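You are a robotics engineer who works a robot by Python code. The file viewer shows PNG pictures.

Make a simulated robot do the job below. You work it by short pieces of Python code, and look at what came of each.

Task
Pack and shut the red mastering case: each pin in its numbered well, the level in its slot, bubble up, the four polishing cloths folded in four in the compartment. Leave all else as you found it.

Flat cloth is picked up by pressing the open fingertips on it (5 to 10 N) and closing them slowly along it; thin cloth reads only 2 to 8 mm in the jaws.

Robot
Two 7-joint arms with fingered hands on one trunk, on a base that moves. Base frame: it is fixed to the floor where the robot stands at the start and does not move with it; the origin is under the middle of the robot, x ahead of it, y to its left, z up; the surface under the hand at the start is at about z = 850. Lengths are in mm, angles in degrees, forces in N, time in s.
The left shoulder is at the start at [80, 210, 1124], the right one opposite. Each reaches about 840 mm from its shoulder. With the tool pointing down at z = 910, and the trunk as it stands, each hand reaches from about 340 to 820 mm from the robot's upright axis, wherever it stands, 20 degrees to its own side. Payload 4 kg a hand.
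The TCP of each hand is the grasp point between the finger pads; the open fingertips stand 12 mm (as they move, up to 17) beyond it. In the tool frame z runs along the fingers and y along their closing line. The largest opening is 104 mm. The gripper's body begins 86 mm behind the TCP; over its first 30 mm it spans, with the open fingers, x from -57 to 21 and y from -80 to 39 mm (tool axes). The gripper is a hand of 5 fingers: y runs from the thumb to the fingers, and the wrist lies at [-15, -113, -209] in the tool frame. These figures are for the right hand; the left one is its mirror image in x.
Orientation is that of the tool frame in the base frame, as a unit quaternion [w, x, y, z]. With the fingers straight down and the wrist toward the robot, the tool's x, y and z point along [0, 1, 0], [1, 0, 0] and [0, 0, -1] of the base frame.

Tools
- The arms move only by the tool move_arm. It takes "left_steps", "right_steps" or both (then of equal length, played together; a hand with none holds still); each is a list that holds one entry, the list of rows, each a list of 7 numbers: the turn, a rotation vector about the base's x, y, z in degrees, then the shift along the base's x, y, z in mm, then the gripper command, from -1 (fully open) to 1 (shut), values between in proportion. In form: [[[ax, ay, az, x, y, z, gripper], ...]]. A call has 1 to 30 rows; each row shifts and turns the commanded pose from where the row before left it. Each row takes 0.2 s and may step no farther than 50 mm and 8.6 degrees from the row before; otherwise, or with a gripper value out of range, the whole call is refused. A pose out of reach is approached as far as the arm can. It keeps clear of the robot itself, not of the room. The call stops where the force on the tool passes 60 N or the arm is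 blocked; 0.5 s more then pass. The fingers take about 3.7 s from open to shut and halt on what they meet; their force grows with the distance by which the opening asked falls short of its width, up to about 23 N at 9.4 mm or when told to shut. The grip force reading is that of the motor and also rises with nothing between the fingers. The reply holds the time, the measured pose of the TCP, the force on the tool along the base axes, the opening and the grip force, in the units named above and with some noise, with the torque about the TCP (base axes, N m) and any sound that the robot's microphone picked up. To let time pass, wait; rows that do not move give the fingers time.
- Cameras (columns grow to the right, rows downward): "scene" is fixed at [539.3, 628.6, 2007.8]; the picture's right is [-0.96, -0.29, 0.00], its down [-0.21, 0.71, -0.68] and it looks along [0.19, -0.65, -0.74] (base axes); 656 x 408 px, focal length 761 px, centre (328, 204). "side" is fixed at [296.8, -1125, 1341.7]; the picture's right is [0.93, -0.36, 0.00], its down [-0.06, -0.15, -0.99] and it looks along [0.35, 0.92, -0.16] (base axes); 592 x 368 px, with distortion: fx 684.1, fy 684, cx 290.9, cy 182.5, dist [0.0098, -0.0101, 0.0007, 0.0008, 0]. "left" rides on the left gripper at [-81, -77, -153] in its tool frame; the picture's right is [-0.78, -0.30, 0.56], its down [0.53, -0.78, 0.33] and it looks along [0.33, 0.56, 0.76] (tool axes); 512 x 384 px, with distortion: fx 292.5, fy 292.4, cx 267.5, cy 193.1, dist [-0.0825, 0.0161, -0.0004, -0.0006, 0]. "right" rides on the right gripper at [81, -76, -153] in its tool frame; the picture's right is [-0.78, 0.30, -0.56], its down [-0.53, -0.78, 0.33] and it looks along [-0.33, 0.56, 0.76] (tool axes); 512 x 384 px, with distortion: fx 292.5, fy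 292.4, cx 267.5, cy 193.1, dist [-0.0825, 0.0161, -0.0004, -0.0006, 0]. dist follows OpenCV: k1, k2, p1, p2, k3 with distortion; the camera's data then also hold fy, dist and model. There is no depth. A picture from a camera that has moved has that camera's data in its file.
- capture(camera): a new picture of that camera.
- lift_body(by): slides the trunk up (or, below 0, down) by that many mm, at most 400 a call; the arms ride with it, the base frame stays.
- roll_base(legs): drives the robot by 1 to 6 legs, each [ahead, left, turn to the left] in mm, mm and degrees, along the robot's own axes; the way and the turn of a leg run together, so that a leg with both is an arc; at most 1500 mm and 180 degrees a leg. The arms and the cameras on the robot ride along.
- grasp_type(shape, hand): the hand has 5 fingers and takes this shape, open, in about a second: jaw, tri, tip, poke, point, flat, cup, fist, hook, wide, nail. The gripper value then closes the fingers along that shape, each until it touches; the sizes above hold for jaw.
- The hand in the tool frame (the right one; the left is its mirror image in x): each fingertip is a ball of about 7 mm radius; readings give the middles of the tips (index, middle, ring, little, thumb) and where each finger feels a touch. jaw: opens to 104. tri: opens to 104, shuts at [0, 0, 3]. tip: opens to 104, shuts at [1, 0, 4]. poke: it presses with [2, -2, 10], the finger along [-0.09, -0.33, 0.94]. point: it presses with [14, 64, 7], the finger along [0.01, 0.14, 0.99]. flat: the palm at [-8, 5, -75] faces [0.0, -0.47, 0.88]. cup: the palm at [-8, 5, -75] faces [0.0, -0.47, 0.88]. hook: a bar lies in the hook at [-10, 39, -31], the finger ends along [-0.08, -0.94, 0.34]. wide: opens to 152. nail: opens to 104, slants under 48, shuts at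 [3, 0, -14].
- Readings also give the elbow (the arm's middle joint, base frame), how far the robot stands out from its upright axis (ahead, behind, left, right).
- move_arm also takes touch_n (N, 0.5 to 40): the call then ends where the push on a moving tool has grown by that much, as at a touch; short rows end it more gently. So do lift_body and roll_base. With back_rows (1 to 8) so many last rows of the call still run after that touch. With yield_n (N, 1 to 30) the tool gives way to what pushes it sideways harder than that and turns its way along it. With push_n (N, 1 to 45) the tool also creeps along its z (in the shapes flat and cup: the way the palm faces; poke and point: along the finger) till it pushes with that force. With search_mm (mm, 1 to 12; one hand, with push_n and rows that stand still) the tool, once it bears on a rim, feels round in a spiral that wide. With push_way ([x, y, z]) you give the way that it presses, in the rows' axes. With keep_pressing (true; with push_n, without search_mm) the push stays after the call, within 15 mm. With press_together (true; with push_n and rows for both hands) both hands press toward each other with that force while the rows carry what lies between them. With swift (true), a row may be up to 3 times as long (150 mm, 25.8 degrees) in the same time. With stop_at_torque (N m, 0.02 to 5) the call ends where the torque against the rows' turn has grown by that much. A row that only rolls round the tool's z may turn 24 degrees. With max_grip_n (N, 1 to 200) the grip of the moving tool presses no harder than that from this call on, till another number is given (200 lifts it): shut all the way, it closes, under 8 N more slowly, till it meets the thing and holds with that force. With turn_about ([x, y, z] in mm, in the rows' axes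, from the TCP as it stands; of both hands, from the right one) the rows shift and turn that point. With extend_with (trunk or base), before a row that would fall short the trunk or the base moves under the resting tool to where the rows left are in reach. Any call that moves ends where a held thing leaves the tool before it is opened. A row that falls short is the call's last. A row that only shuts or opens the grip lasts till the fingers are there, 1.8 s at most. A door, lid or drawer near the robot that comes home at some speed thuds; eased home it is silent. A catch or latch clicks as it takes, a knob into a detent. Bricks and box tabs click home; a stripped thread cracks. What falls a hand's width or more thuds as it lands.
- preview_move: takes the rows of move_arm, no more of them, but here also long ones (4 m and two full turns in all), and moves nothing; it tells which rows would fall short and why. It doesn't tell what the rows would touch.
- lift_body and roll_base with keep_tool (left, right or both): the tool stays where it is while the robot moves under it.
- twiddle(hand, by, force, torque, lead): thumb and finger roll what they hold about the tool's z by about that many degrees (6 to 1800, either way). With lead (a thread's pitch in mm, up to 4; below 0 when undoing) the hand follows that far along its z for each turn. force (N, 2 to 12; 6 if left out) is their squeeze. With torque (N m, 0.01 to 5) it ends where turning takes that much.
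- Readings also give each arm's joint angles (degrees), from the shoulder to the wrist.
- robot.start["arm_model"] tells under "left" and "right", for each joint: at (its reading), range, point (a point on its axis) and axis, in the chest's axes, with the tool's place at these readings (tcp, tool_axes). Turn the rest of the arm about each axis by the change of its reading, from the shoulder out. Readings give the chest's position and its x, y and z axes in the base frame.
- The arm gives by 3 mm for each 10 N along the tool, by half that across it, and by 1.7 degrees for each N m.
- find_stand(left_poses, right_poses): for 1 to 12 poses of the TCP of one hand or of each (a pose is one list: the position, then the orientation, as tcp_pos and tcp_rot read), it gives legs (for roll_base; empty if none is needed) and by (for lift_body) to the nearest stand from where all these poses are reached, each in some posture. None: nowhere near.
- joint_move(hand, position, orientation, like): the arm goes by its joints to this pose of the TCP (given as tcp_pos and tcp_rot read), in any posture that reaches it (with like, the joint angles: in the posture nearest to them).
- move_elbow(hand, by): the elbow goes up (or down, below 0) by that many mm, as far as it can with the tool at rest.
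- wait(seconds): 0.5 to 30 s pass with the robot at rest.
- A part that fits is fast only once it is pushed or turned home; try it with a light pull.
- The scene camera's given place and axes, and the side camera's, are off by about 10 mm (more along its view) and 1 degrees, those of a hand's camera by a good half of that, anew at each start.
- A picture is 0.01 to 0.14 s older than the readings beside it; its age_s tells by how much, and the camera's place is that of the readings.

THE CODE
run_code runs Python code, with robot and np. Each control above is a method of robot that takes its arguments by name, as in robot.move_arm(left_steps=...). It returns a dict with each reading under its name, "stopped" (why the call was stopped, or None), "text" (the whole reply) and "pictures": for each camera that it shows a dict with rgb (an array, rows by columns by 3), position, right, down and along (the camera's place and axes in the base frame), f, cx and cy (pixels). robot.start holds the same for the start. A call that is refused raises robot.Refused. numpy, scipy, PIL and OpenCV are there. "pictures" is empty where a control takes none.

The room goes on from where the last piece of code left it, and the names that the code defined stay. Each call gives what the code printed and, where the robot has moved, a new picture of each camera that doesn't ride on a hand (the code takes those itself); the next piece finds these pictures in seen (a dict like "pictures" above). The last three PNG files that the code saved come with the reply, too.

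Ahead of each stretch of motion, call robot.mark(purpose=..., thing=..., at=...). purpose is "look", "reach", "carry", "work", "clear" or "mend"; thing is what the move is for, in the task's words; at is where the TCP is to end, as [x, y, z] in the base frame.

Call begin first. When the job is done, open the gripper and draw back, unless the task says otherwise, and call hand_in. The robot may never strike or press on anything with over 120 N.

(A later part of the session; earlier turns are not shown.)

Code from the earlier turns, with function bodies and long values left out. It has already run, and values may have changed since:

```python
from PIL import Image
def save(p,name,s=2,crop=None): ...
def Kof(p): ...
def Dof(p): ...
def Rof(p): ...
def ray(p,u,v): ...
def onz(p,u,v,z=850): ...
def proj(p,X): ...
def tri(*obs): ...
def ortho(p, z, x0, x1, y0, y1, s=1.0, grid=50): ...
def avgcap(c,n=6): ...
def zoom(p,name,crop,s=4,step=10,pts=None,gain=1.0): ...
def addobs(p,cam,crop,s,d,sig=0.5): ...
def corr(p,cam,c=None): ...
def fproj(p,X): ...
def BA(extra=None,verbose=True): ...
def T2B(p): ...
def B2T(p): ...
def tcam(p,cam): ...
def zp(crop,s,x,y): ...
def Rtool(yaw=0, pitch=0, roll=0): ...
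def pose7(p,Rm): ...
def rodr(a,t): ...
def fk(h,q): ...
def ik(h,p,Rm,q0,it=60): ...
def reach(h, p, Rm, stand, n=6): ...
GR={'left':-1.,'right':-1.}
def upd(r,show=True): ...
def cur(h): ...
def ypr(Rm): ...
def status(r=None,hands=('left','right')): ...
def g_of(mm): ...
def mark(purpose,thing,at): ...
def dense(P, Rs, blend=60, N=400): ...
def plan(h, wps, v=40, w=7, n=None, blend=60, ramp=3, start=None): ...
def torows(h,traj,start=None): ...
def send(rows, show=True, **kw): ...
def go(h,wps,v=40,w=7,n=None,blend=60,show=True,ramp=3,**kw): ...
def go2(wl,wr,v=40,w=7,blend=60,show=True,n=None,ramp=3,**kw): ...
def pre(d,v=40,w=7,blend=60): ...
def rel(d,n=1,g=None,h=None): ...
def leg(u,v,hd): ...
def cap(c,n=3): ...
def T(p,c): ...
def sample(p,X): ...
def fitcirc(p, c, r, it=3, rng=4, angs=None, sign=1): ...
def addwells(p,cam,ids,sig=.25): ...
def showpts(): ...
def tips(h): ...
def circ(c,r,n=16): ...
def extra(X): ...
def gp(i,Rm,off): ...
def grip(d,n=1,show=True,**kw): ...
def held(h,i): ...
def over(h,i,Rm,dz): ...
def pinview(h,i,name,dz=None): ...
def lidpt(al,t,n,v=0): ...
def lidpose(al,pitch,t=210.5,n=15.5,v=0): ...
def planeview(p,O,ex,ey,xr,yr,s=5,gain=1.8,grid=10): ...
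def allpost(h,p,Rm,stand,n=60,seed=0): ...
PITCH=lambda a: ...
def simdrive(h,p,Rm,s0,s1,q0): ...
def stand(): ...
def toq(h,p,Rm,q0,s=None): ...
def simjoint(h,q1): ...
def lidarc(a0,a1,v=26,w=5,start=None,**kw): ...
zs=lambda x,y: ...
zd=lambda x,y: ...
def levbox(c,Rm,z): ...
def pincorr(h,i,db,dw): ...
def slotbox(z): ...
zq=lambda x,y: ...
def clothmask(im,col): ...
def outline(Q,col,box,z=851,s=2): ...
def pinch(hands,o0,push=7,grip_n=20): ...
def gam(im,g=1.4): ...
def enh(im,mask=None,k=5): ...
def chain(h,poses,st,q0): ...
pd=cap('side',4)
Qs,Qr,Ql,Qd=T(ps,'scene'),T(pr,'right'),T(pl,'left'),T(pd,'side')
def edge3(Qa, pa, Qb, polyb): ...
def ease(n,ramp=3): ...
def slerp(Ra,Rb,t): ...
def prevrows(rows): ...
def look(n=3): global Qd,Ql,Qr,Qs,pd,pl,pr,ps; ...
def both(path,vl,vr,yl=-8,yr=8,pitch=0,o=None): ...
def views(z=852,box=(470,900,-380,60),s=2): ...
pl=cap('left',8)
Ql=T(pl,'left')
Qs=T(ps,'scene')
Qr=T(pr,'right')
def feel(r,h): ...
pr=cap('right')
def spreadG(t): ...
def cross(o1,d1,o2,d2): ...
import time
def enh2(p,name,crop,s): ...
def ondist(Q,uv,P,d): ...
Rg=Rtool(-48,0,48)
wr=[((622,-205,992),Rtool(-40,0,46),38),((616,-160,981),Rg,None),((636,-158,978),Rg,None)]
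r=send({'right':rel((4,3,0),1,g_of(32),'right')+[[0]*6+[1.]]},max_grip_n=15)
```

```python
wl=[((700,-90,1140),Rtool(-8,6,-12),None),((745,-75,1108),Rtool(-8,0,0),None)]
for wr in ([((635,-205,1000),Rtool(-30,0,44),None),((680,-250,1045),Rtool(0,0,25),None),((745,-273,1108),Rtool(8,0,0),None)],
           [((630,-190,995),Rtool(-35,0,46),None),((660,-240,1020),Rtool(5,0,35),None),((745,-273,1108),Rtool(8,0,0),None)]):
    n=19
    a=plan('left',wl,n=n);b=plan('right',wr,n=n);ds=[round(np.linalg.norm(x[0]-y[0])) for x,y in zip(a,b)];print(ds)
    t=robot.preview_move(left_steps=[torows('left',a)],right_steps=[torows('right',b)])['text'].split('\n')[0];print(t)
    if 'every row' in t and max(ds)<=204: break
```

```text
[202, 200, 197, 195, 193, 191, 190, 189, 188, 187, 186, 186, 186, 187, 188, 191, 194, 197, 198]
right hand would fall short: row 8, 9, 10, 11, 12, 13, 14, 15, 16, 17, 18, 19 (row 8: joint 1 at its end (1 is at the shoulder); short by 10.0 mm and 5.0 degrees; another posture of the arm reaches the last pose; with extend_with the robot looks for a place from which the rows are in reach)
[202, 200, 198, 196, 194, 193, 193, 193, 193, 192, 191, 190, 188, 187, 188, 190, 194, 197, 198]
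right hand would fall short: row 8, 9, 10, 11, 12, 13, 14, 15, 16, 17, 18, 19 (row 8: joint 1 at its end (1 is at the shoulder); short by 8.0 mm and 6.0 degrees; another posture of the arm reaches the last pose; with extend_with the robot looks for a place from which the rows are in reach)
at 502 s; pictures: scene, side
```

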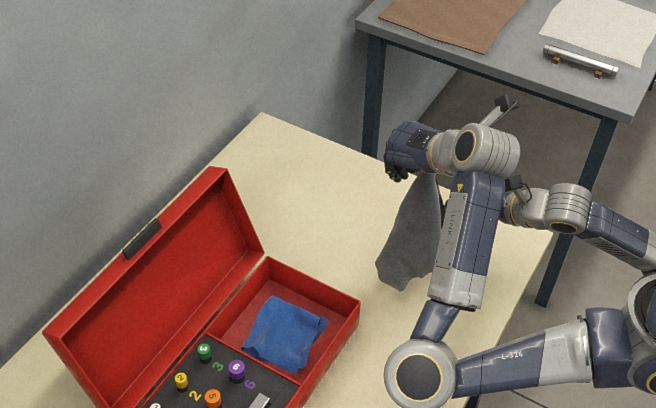

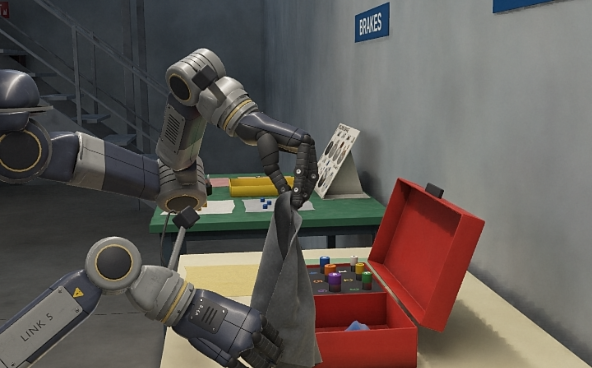

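```python
E=((745,-273,1108),Rtool(8,0,0),None)
opts={'a':[((616,-162,985),Rg,None),((622,-205,995),Rtool(-40,0,46),None),((655,-250,1015),Rtool(8,0,38),None),E],
'b':[((615,-215,1000),Rtool(-48,0,48),None),((640,-250,1030),Rtool(-20,0,35),None),E],
'c':[((640,-175,990),Rtool(-5,0,48),None),((660,-240,1020),Rtool(8,0,38),None),E],
'd':[((670,-200,1000),Rtool(-45,0,20),None),((700,-250,1045),Rtool(-15,0,10),None),E],
'e':[((690,-180,985),Rtool(-30,0,48),None),((720,-240,1030),Rtool(0,0,30),None),E],
'f':[((640,-230,1030),Rtool(-48,0,48),None),((680,-270,1090),Rtool(-30,0,35),None),E],
'g':[((620,-180,990),Rtool(-20,0,65),None),((650,-240,1020),Rtool(8,0,55),None),E]}
for k,wr in opts.items():
    for n in (18,26):
        b=plan('right',wr,n=n)
        try: print(k,n,robot.preview_move(right_steps=[torows('right',b)])['text'].split('\n')[0][:150])
        except Exception as e: print(k,n,e)
```

```text
a 18 every row is in reach
a 26 every row is in reach
b 18 every row is in reach
b 26 every row is in reach
c 18 every row is in reach
c 26 every row is in reach
d 18 right hand would fall short: row 9, 10, 11, 12, 13, 14, 15, 16, 17 (row 9: joint 1, 2 at its end (1 is at the shoulder); short by 5.0 mm and 2.0 degre
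d 26 right hand would fall short: row 13, 14, 15, 16, 17, 18, 19, 20, 21, 22, 23, 24, 25 (row 13: joint 1, 2 at its end (1 is at the shoulder); short by 5.
e 18 right hand would fall short: row 6, 7, 8, 9, 10, 11, 12, 13, 14, 15, 16, 17, 18 (row 6: joint 1 at its end (1 is at the shoulder); short by 6.0 mm and
e 26 right hand would fall short: row 8, 9, 10, 11, 12, 13, 14, 15, 16, 17, 18, 19, 20, 21, 22, 23, 24, 26 (row 8: joint 1 at its end (1 is at the shoulder
f 18 right hand would fall short: row 6, 7, 8, 9, 10, 11, 12, 13, 14, 15, 16, 17 (row 6: joint 1 at its end (1 is at the shoulder); short by 6.0 mm and 1.0
f 26 right hand would fall short: row 9, 10, 11, 12, 13, 14, 15, 16, 17, 18, 19, 20, 21, 22, 23, 24, 26 (row 9: joint 1, 2 at its end (1 is at the shoulder
g 18 every row is in reach
g 26 every row is in reach
at 502 s; pictures: scene, side
```

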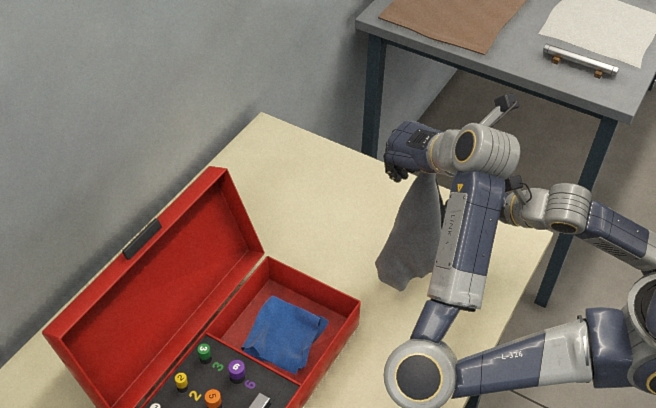

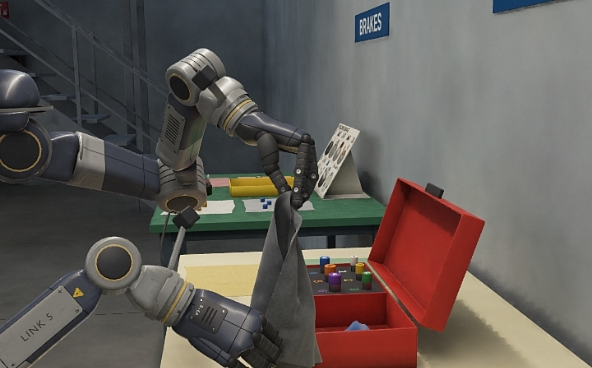

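```python
wr=opts['c'];n=19
wl=[((690,-90,1140),Rtool(-8,6,-12),None),((745,-75,1108),Rtool(-8,0,0),None)]
a=plan('left',wl,n=n);b=plan('right',wr,n=n);ds=[round(np.linalg.norm(x[0]-y[0])) for x,y in zip(a,b)];print(ds)
t=robot.preview_move(left_steps=[torows('left',a)],right_steps=[torows('right',b)])['text'].split('\n')[0];print(t)
if 'every row' in t and max(ds)<=204:
    mark('mend','grey polishing cloth',(745,-273,1108))
    r=send({'left':torows('left',a),'right':torows('right',b)})
    time.sleep(2.5);look(4)
    Image.fromarray(gam(pr['rgb'])).resize((1024,768),Image.BICUBIC).save('a.png')
    Image.fromarray(gam(pl['rgb'])).resize((1024,768),Image.BICUBIC).save('b.png')
```

```text
[202, 199, 196, 192, 188, 186, 183, 182, 182, 186, 189, 188, 187, 187, 187, 190, 194, 197, 198]
every row is in reach
  > left joints allow a turn about the tool's z of: [120.0, -100.0]
  > right joints allow a turn about the tool's z of: [130.0, -110.0]
t 506.8 base [ 172.4 -112.8] 0.1 chest z 1232.3
  l [ 745.2  -76.1 1108.1] [-8.4  0.1  0.3] F [-0.3  0.5  1.3] gap 0.0 gf 15.3 elb [ 528.  202. 1181.] q [18, 82, -62, 86, 49, -93, 47]
  r [ 745.3 -274.  1107.3] [8.1 0.2 0.1] F [-0.1 -0.3 -0.9] gap 0.0 gf 14.7 elb [ 475. -514. 1168.] q [37, 79, -60, 92, 55, -89, 35]
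at 508 s; pictures: scene, side, a.png, b.png
```

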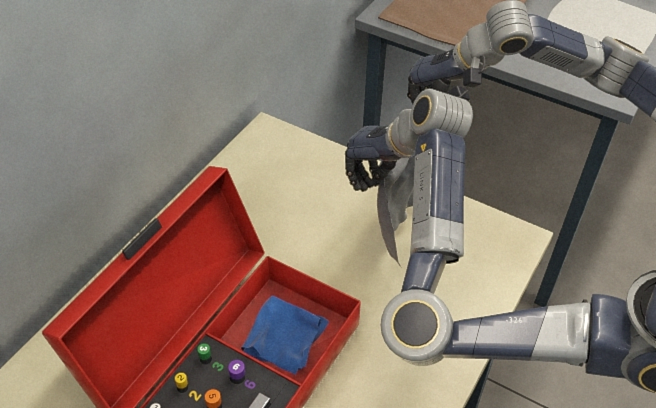

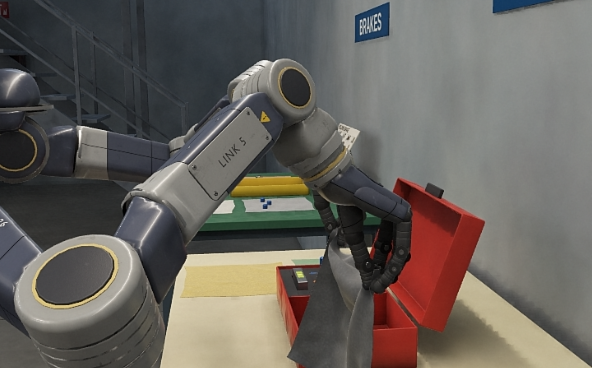

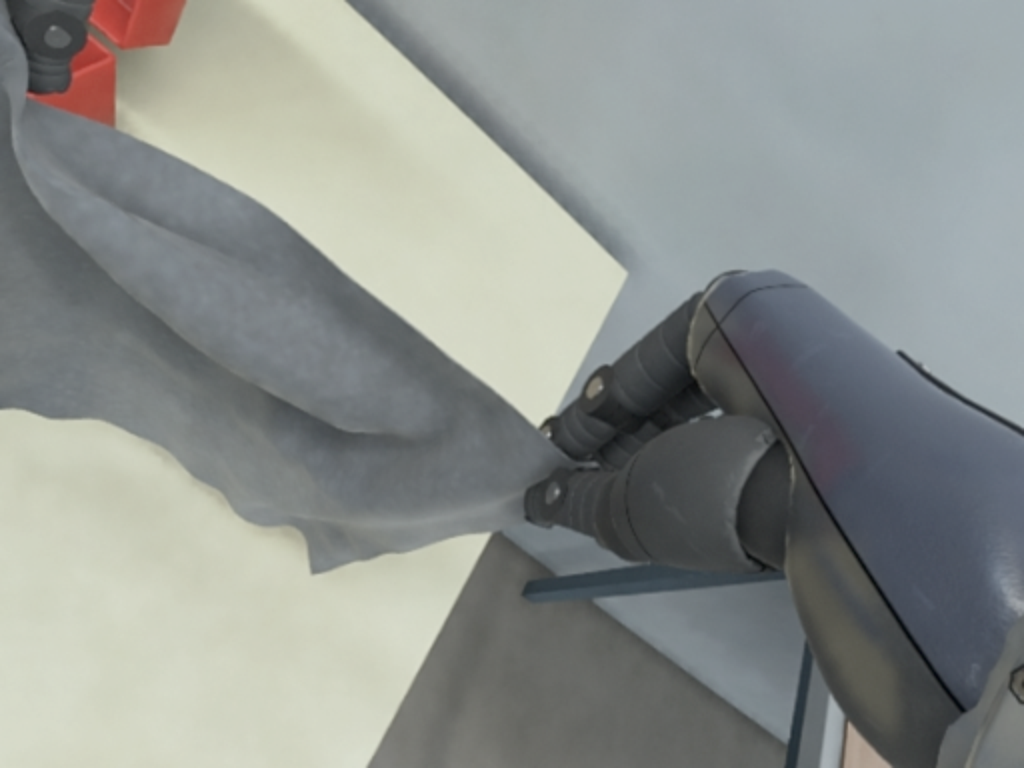

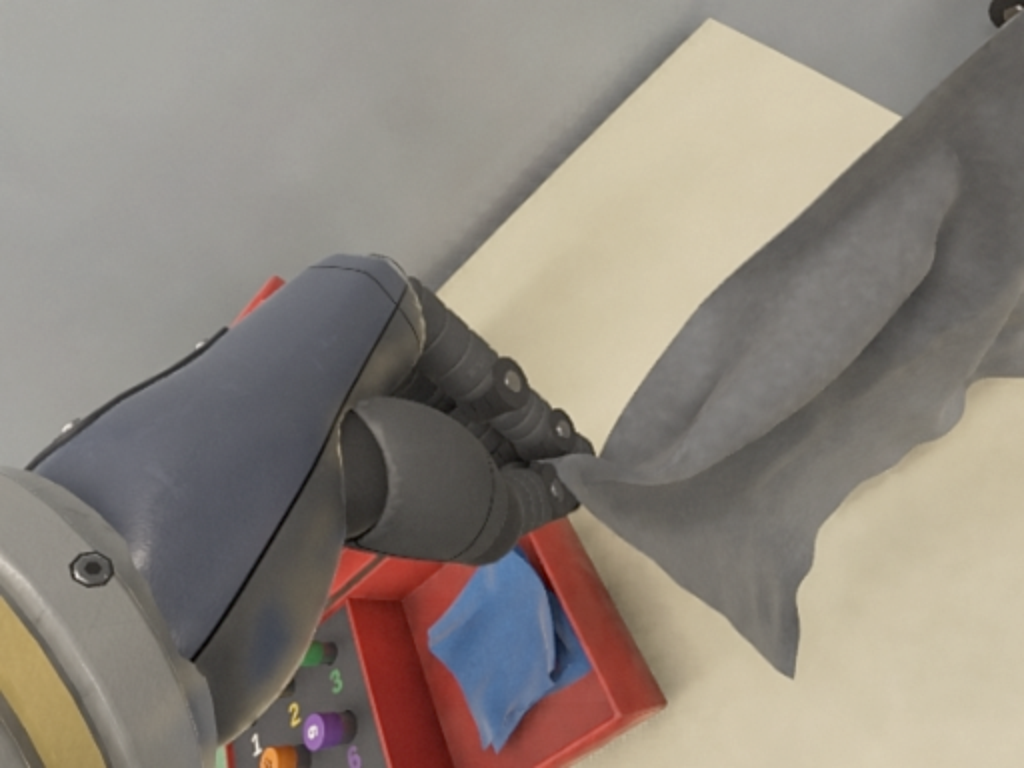

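```python
look(5)
print('BL',tri((Ql,396,339),(Qs,399,264)),tri((Ql,396,339),(Qd,288,358)))
PR=cur('right')[0];PL=cur('left')[0]
print('BR',ondist(Qr,(156,287),PR,222),ondist(Ql,(396,339),PL,215))
botL=[(396,339),(400,320),(398,298),(406,280),(410,263),(428,243),(455,225),(476,216),(482,205),(484,191),(512,188)]
for p in [(2,204),(30,209),(52,210),(82,226),(110,246),(125,261),(145,264),(153,270)]:
    b=edge3(Qr,p,Ql,botL);print('bot',p,np.round(b[1],1),round(b[0],1),np.round(b[2]))
topL=[(301,228),(315,205),(350,152),(400,108),(450,60),(505,10)]
for p in [(15,50),(60,63),(125,98),(170,135),(230,180)]:
    b=edge3(Qr,p,Ql,topL);print('top',p,np.round(b[1],1),round(b[0],1),np.round(b[2]))
zoom(pd,'a.png',(270,220,430,368),6,gain=1.8)
```

```text
BL (array([671.1, -65.3, 932.9]), [3.0, 3.0]) (array([669.9, -63.7, 922.1]), [1.2, 1.2])
BR [ 726.1 -261.8  886.5] [669.4 -60.3 907.5]
bot (2, 204) [700.9 -89.  914.8] 0.1 [398. 298.]
bot (30, 209) [ 712.9 -107.8  908.5] 0.0 [406. 279.]
bot (52, 210) [ 682.6 -171.1 1121.7] 0.0 [481. 208.]
bot (82, 226) [ 690.5 -180.1 1093.1] 0.0 [483. 201.]
bot (110, 246) [ 759.6 -186.6  765.8] 0.0 [446. 231.]
bot (125, 261) [ 726.7 -213.8  904. ] 0.0 [479. 210.]
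bot (145, 264) [ 733.7 -232.3  916.8] 0.0 [489. 190.]
bot (153, 270) [ 768.7 -261.9  761.6] 0.1 [483. 196.]
top (15, 50) [ 739.1  -93.9 1103.5] 1.2 [301. 228.]
top (60, 63) [ 742.  -118.4 1115.5] 0.1 [321. 195.]
top (125, 98) [ 758.4 -147.8 1105.3] 0.0 [350. 152.]
top (170, 135) [ 739.7 -184.5 1134.2] 0.0 [409.  99.]
top (230, 180) [ 718.3 -216.1 1168.6] 0.2 [505.  10.]
at 508 s; pictures: a.png
```

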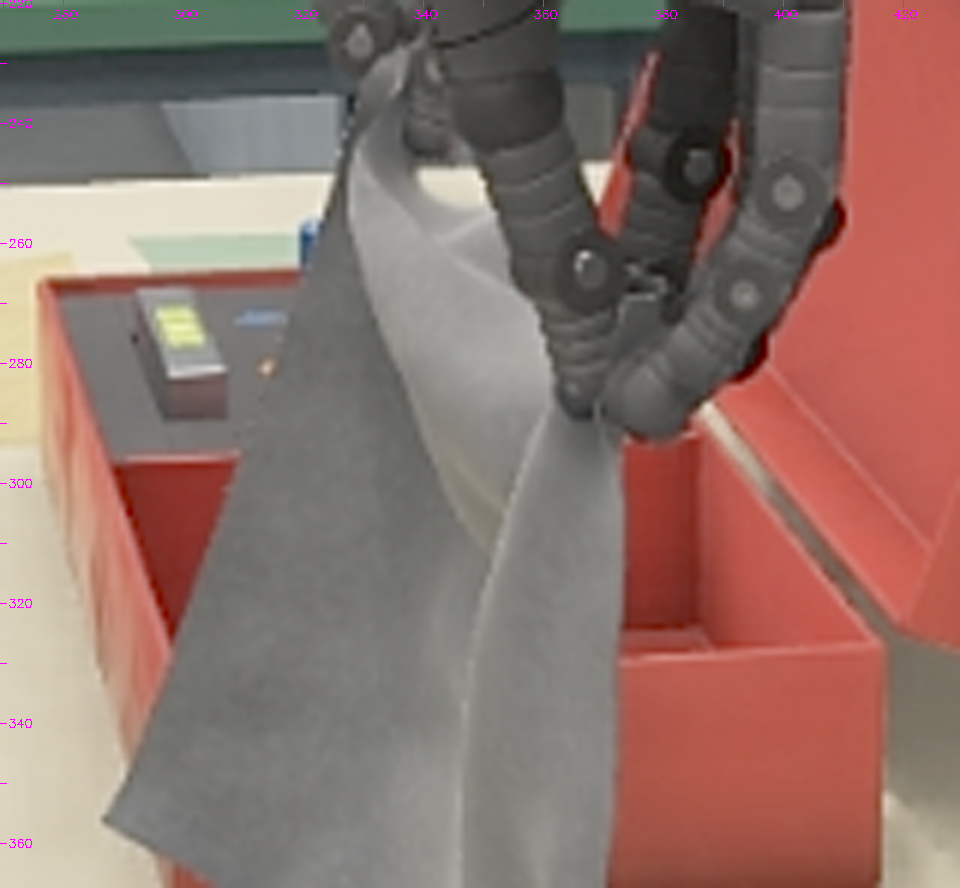

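```python
wl,wr=both([(610,1100),(640,1060),(780,925),(835,874)],-72,-277)
pre({'left':wl,'right':wr},v=24,blend=40)
```

```text
22 rows: every row is in reach
left fingertips at the last pose, as now bent (base frame): [[789.0, -289.0, 870.0], [793.0, -269.0, 871.0], [800.0, -255.0, 874.0], [808.0, -241.0, 886.0], [786.0, -278.0, 871.0]]
right fingertips at the last pose, as now bent (base frame): [[745.0, -473.0, 869.0], [740.0, -489.0, 869.0], [734.0, -506.0, 873.0], [735.0, -520.0, 887.0], [736.0, -479.0, 871.0]]
at 508 s; pictures: scene, side
```

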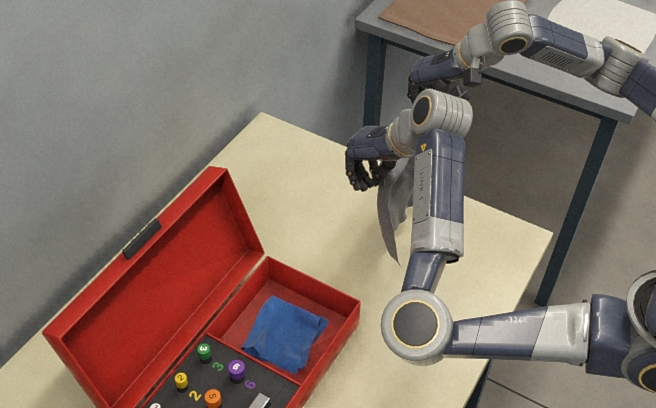

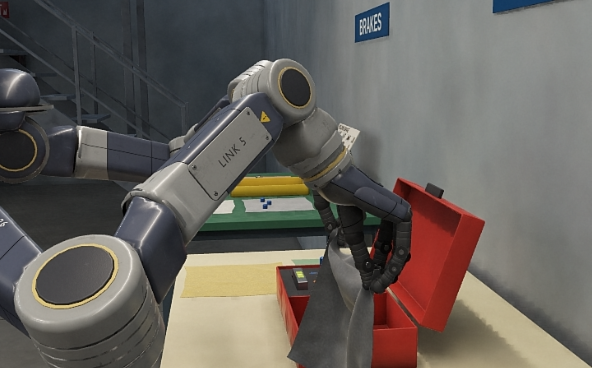

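```python
mark('mend','grey polishing cloth',(835,-277,876))
wl,wr=both([(615,1100),(645,1060),(780,925),(835,876)],-72,-277)
r=go2(wl,wr,v=24,blend=40)
look(4)
Image.fromarray(gam(pr['rgb'])).resize((1024,768),Image.BICUBIC).save('a.png')
Image.fromarray(gam(pl['rgb'])).resize((1024,768),Image.BICUBIC).save('b.png')
Image.fromarray(gam(ortho(Qs,852,520,920,-380,60,2))).save('c.png')
```

```text
> left joints allow a turn about the tool's z of: [70.0, -70.0]
  > right joints allow a turn about the tool's z of: [90.0, -70.0]
t 513.1 base [ 172.4 -112.8] 0.1 chest z 1230.7
  l [834.8 -72.1 875.2] [-7.8 -0.1  0.1] F [-0.9  0.2  1.3] gap 0.0 gf 14.7 elb [ 510.  172. 1098.] q [13, 64, -77, 56, 38, -56, 42]
  r [ 834.7 -277.   875.5] [ 8.3 -0.1  0.1] F [1.3 0.6 1.7] gap 0.0 gf 14.8 elb [ 467. -468. 1080.] q [29, 61, -74, 62, 42, -55, 26]
at 513 s; pictures: scene, side, a.png, b.png, c.png
```

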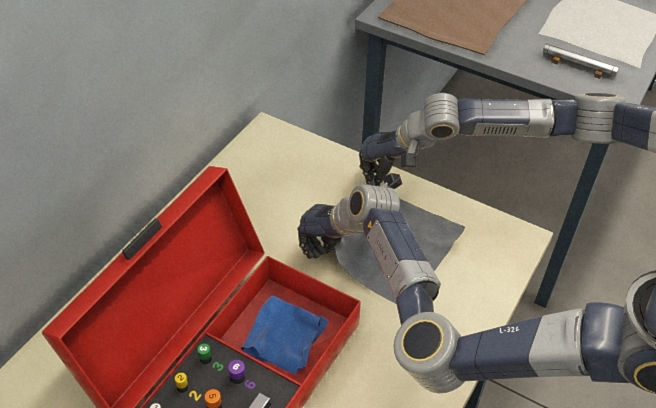

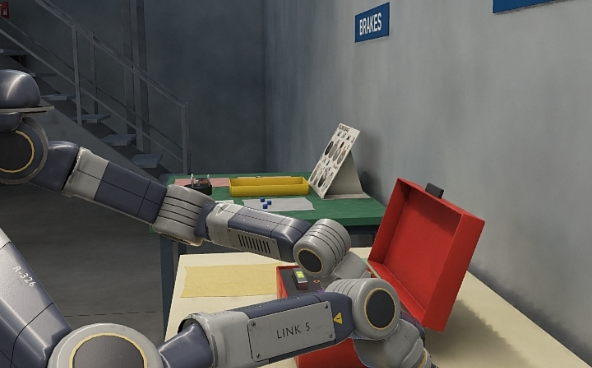

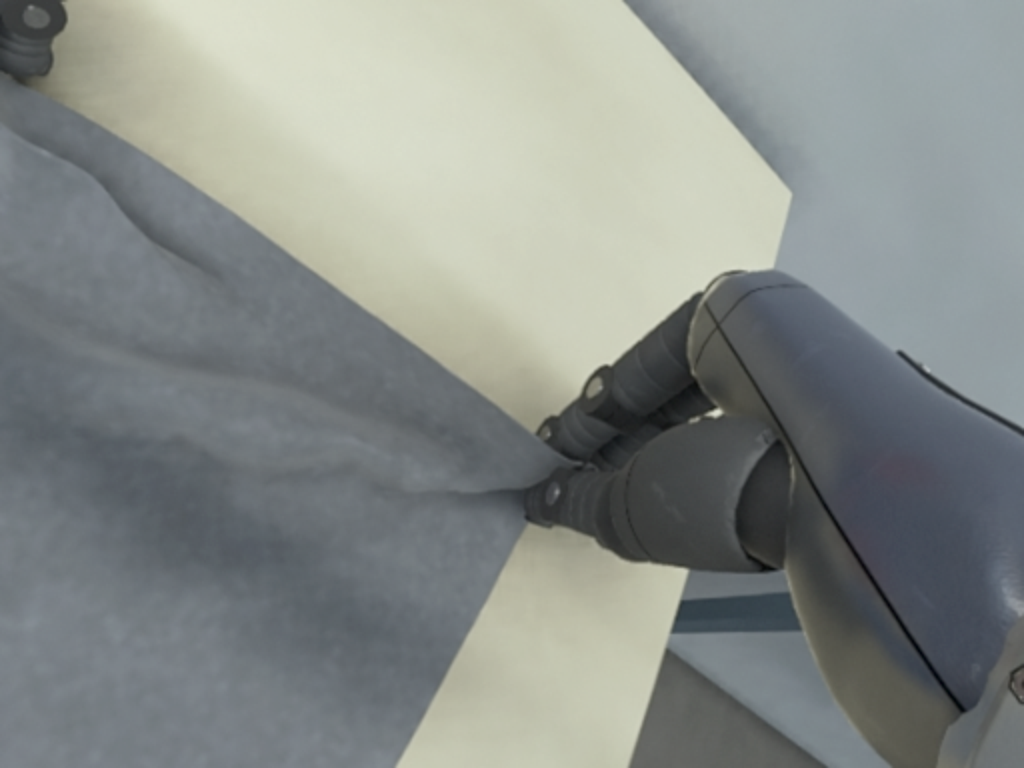

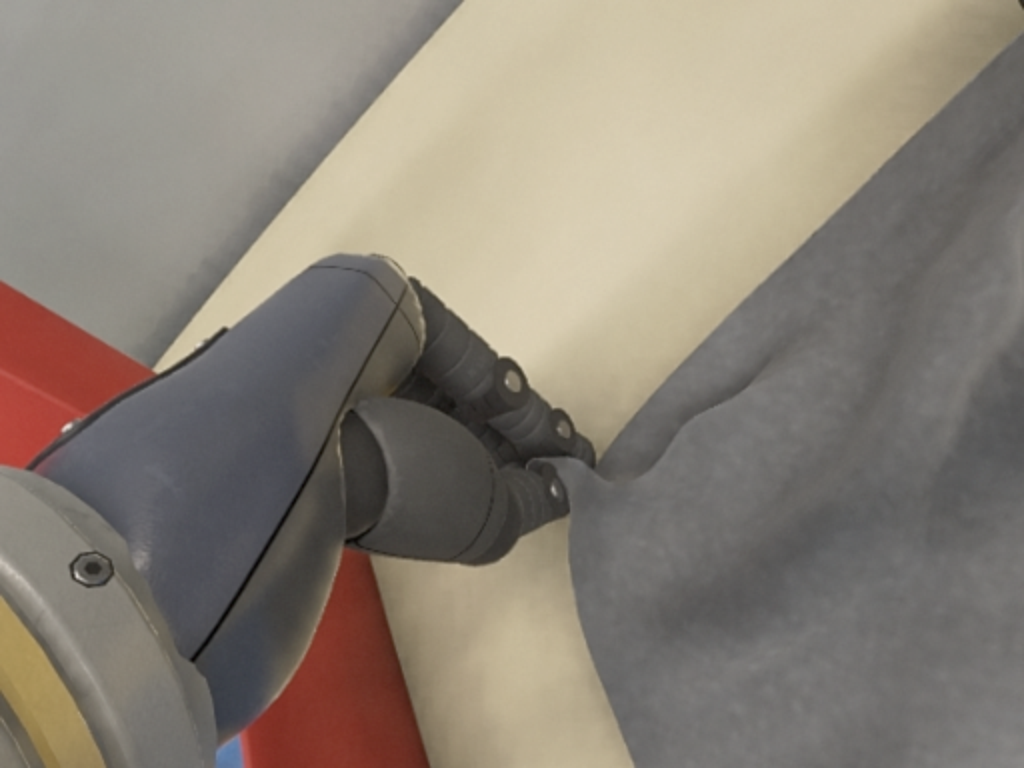

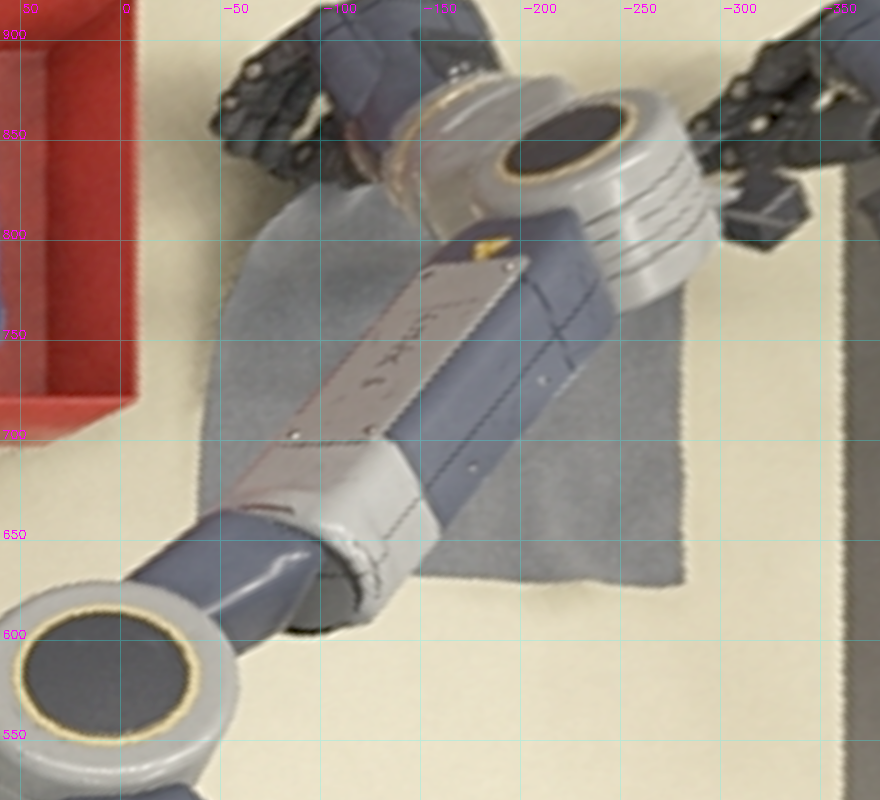

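```python
mark('clear','grey polishing cloth',(850,-277,905))
wl=[((845,-69,873),None,42),((852,-66,876),None,None),((850,-66,925),None,None),((770,-60,925),Rtool(-8,0.4,0),None)]
wr=[((845,-279,873),None,42),((852,-280,876),None,None),((850,-278,925),None,None),((770,-262,925),Rtool(8,0.4,0),None)]
r=send({'left':rel((8,2,-3),4,g_of(42),'left')+rel((8,3,2),2,g_of(42),'left'),'right':rel((8,-1,-3),4,g_of(42),'right')+rel((8,-1,2),2,g_of(42),'right')},show=False)
mark('reach','grey polishing cloth',(765,-262,925))
r=go2([((853,-66,925),None,44),((765,-58,925),Rtool(-8,0.4,0),None)],[((853,-278,925),None,44),((765,-262,925),Rtool(8,0.4,0),None)],v=24,blend=30)
look(5)
views(852,(560,920,-340,20),2.4)
```

```text
> left joints allow a turn about the tool's z of: [110.0, -110.0]
  > right joints allow a turn about the tool's z of: [130.0, -120.0]
t 517.0 base [ 172.4 -112.8] 0.1 chest z 1231.8
  l [763.9 -58.2 924.9] [-7.8  0.3 -0.1] F [ 0.1 -0.2  1.3] gap 43.7 gf 0.1 elb [ 488.  224. 1100.] q [24, 64, -80, 82, 35, -70, 50]
  r [ 765.1 -262.3  924.6] [ 7.7  0.5 -0.5] F [0.5 0.5 0.6] gap 43.2 gf 0.0 elb [ 440. -500. 1078.] q [38, 60, -78, 86, 37, -68, 37]
at 517 s; pictures: scene, side, a.png, b.png, c.png
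```

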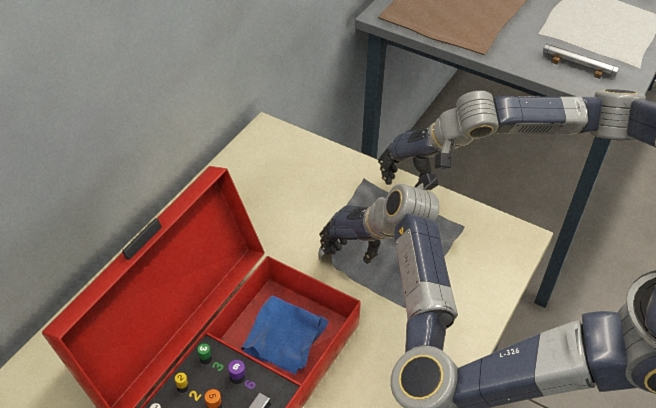

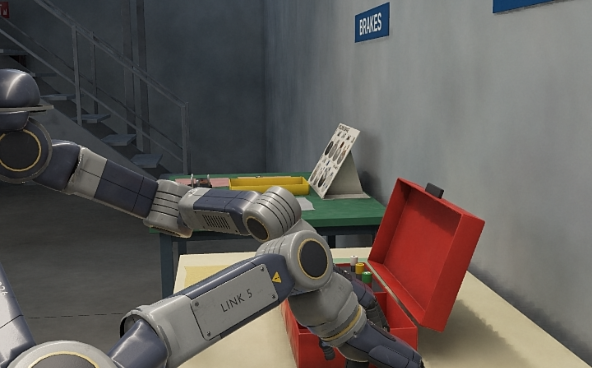

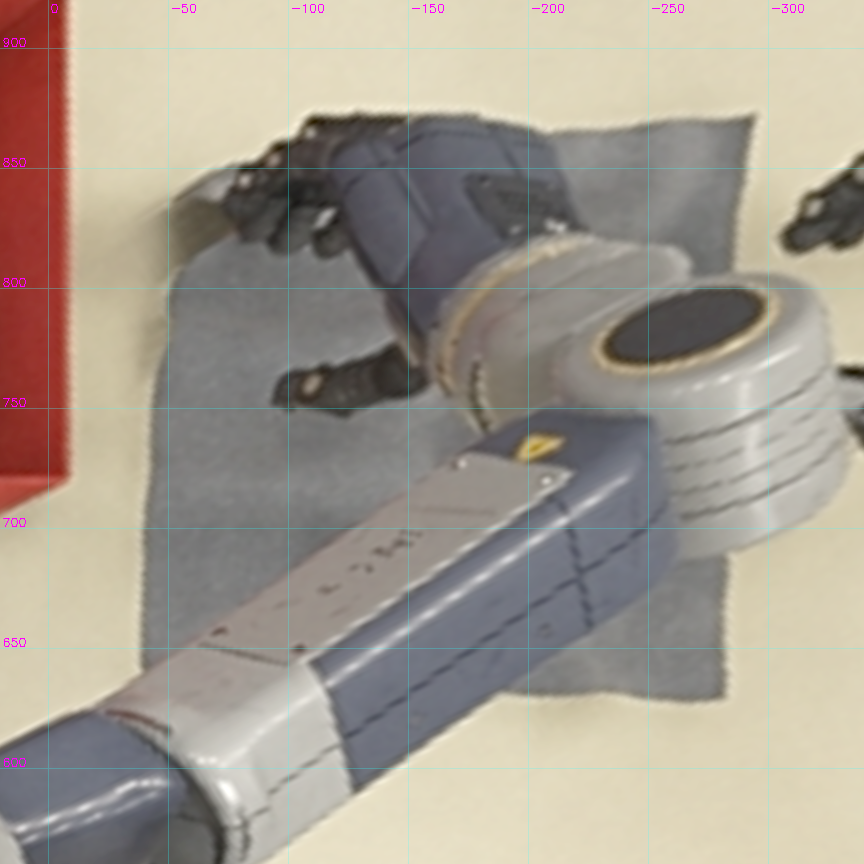

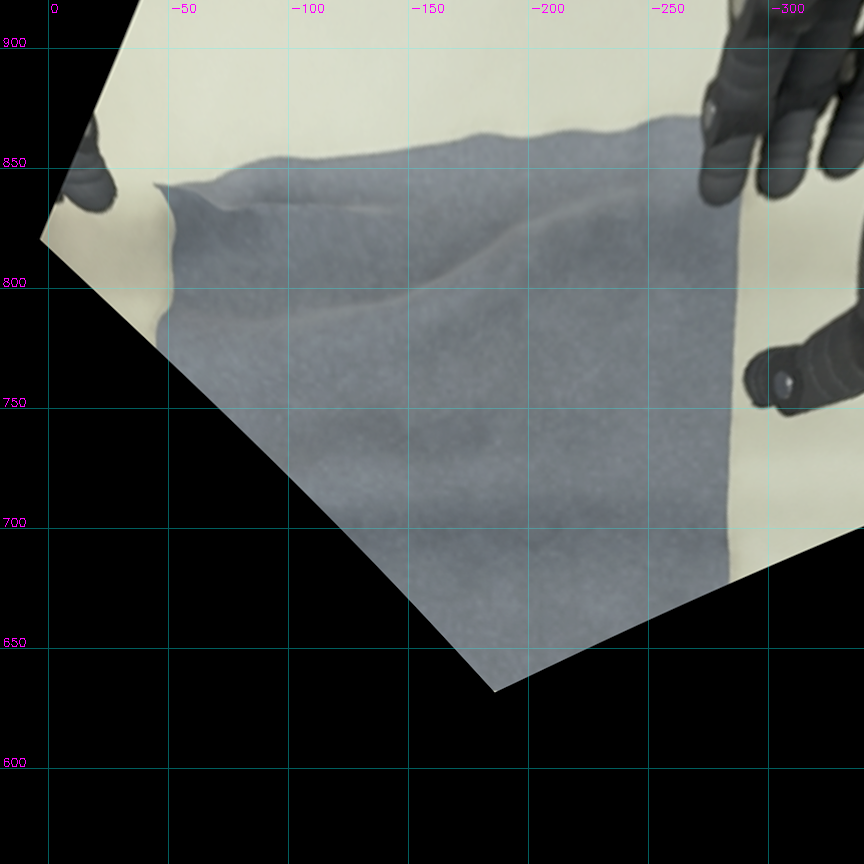

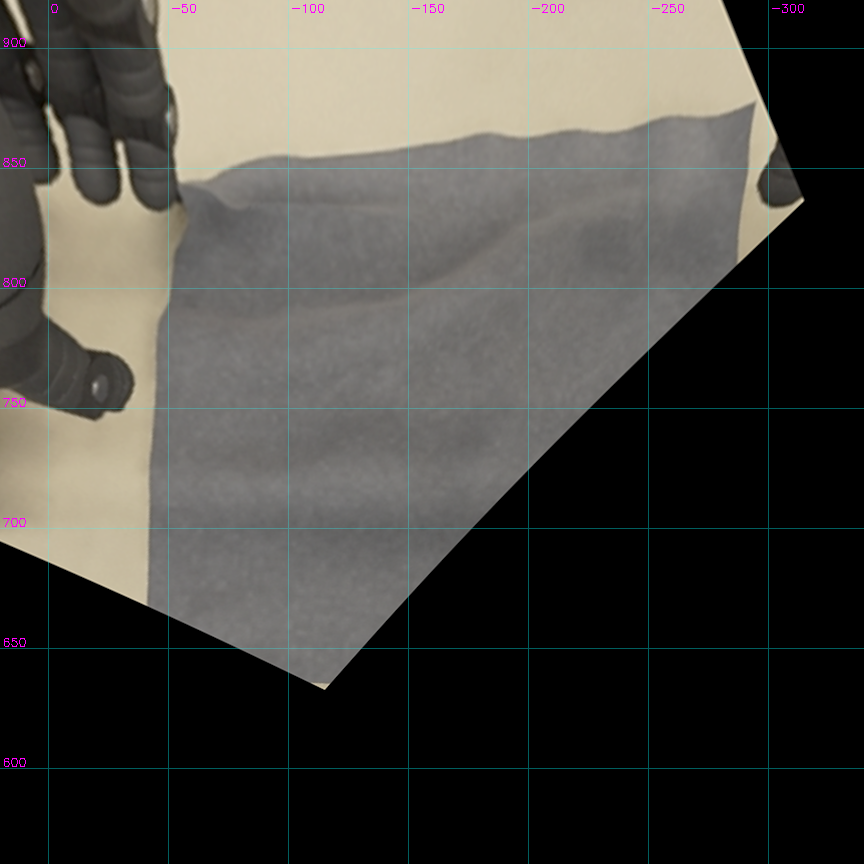

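```python
mark('reach','grey polishing cloth',(752,-264,864))
r=go2([((759,-65,866),Rtool(-9,0.4,0),None)],[((752,-264,866),Rtool(6,0.4,0),None)],v=16,show=False)
mark('work','grey polishing cloth',(752,-264,862))
r=send({h:[[0]*6+[GR[h]]]*3 for h in ('left','right')},push_n=6)
feel(r,'left');feel(r,'right')
r=pinch(('left','right'),44,push=6,grip_n=15)
feel(r,'left');feel(r,'right')
look(4)
Image.fromarray(gam(pr['rgb'])).resize((1024,768),Image.BICUBIC).save('a.png')
Image.fromarray(gam(pl['rgb'])).resize((1024,768),Image.BICUBIC).save('b.png')
```

```text
> left joints allow a turn about the tool's z of: [110.0, -100.0]
  > right joints allow a turn about the tool's z of: [130.0, -120.0]
t 520.0 base [ 172.4 -112.8] 0.1 chest z 1231.3
  l [759.1 -65.5 862.5] [-9.2  0.5 -0.1] F [ 0.6 -0.   3.4] gap 43.7 gf 0.0 elb [ 477.  217. 1073.] q [24, 58, -85, 77, 30, -62, 51]
  r [ 751.7 -263.9  862.5] [6.2 0.4 0.3] F [1.5 1.3 5.5] gap 43.9 gf 0.1 elb [ 416. -495. 1047.] q [41, 53, -82, 84, 30, -62, 39]
  tips [[-5.9, 28.7, 4.2], [10.7, 29.1, 4.1], [27.1, 28.4, 0.3], [41.6, 31.2, -12.1], [0.3, -29.4, 3.3]] touch None torque(tool) [0.2 0.2 0. ] mean F [0.43, -0.18, 2.44]
  tips [[5.6, 29.5, 4.0], [-10.8, 28.8, 4.6], [-26.6, 28.9, 0.0], [-42.3, 30.3, -12.1], [0.1, -30.1, 2.3]] touch None torque(tool) [ 0.6 -0.2  0.1] mean F [1.46, 0.74, 2.95]
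  > left joints allow a turn about the tool's z of: [110.0, -100.0]
  > right joints allow a turn about the tool's z of: [130.0, -120.0]
t 525.9 base [ 172.4 -112.8] 0.1 chest z 1231.3
  l [759.2 -65.3 861. ] [-9.2  0.8 -0.1] F [0.1 0.4 6.7] gap 7.8 gf 15.2 elb [ 475.  217. 1071.] q [24, 58, -85, 77, 29, -61, 51]
  r [ 752.7 -264.3  861. ] [6.2 0.8 0.2] F [0.7 1.1 6.4] gap 10.1 gf 16.3 elb [ 415. -494. 1045.] q [41, 52, -82, 84, 29, -61, 39]
  tips [[-5.8, 9.4, 3.0], [11.5, 9.7, 3.4], [26.8, 7.1, 1.0], [42.8, 8.2, -12.0], [-0.7, -3.6, 0.7]] touch None torque(tool) [ 0.  -0.2  0. ] mean F [0.37, 0.32, 5.95]
  tips [[5.6, 9.6, 3.6], [-9.8, 10.8, 2.7], [-27.4, 7.8, -0.4], [-43.2, 9.8, -12.5], [1.2, -1.6, 0.8]] touch None torque(tool) [ 0.1 -0.2  0.2] mean F [1.39, 1.02, 5.85]
at 526 s; pictures: scene, side, a.png, b.png
```

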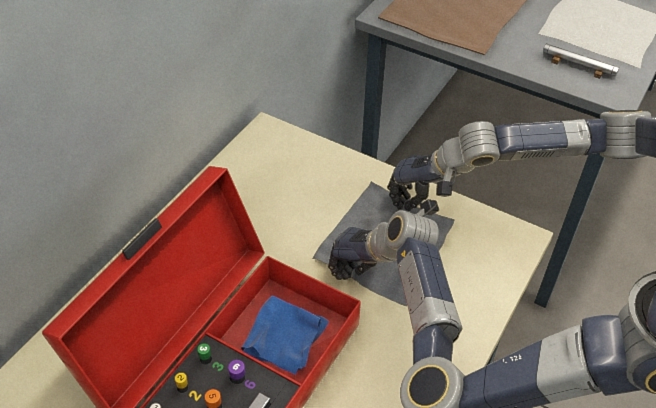

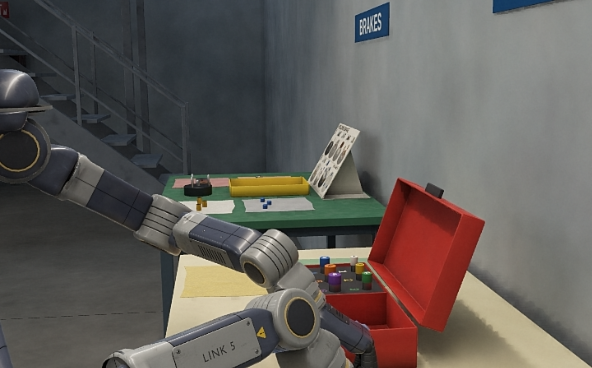

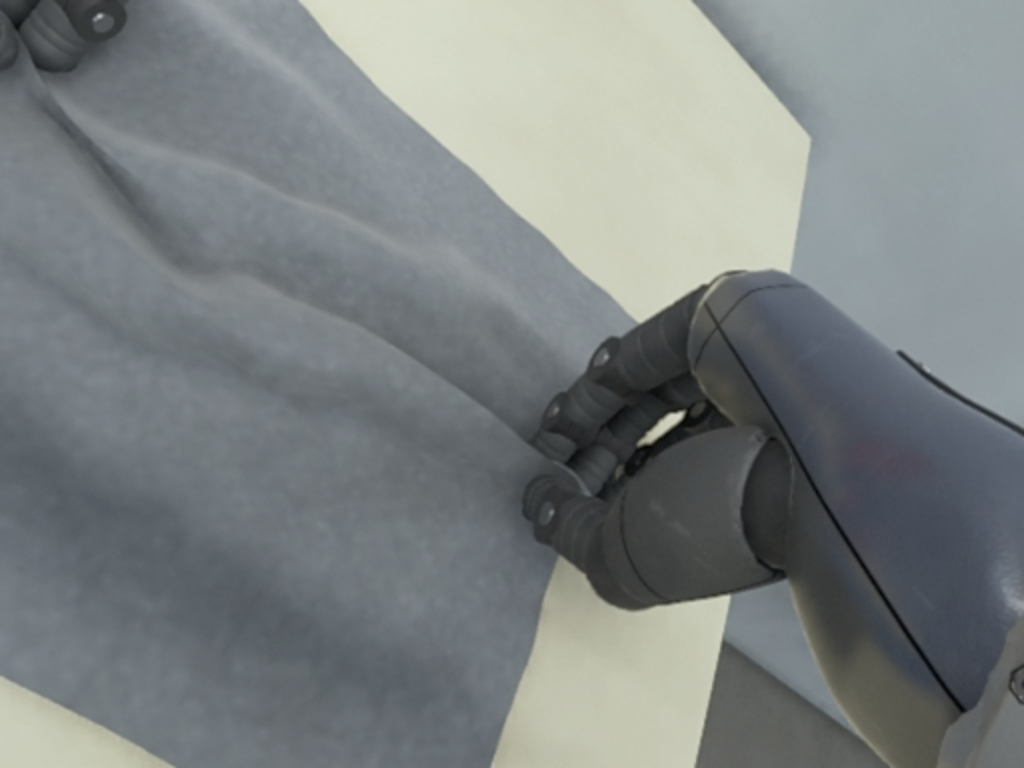

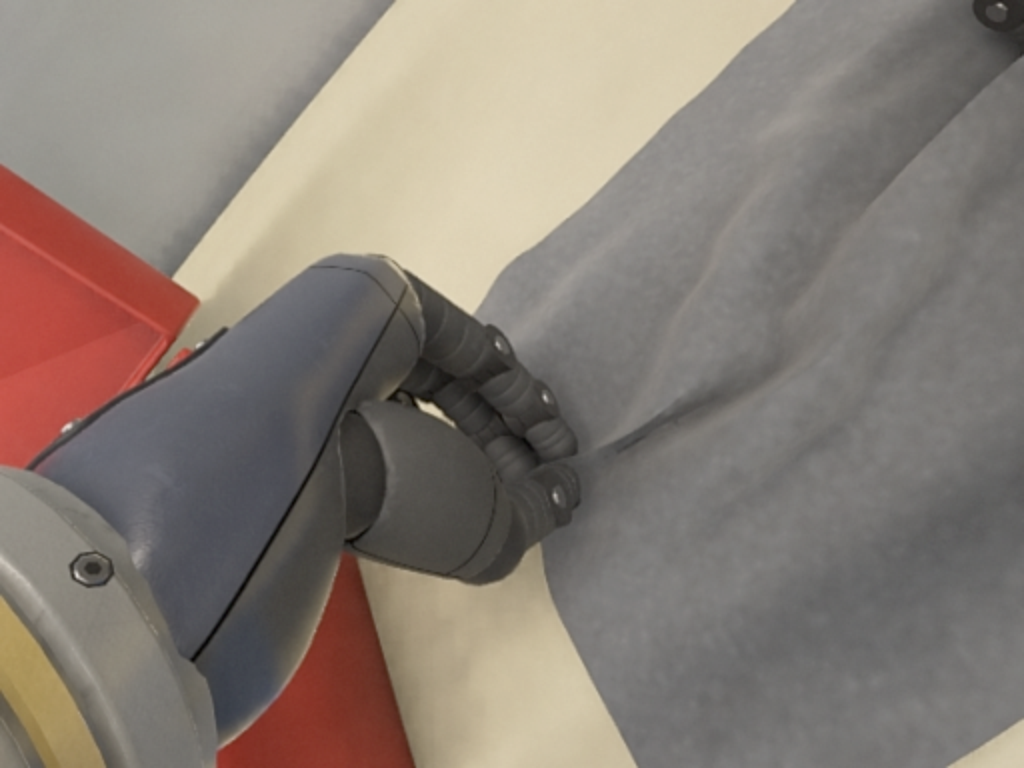

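```python
mark('carry','grey polishing cloth',(752,-264,1000))
r=go2([((759,-65,905),None,None)],[((752,-264,905),None,None)],v=12,ramp=2)
look(4)
Image.fromarray(gam(pr['rgb'])).resize((1024,768),Image.BICUBIC).save('a.png')
Image.fromarray(gam(pl['rgb'])).resize((1024,768),Image.BICUBIC).save('b.png')
```

```text
> left joints allow a turn about the tool's z of: [110.0, -110.0]
  > right joints allow a turn about the tool's z of: [140.0, -120.0]
t 527.6 base [ 172.4 -112.8] 0.1 chest z 1231.2
  l [760.1 -65.1 903.2] [-9.2  0.5 -0.1] F [0.2 0.6 0.7] gap 5.8 gf 14.9 elb [ 483.  220. 1086.] q [24, 62, -81, 81, 33, -67, 50]
  r [ 751.2 -263.9  901.7] [6.2 0.4 0.1] F [1.6 1.7 0.2] gap 6.4 gf 14.6 elb [ 425. -499. 1058.] q [40, 56, -79, 88, 32, -67, 38]
at 528 s; pictures: scene, side, a.png, b.png
```

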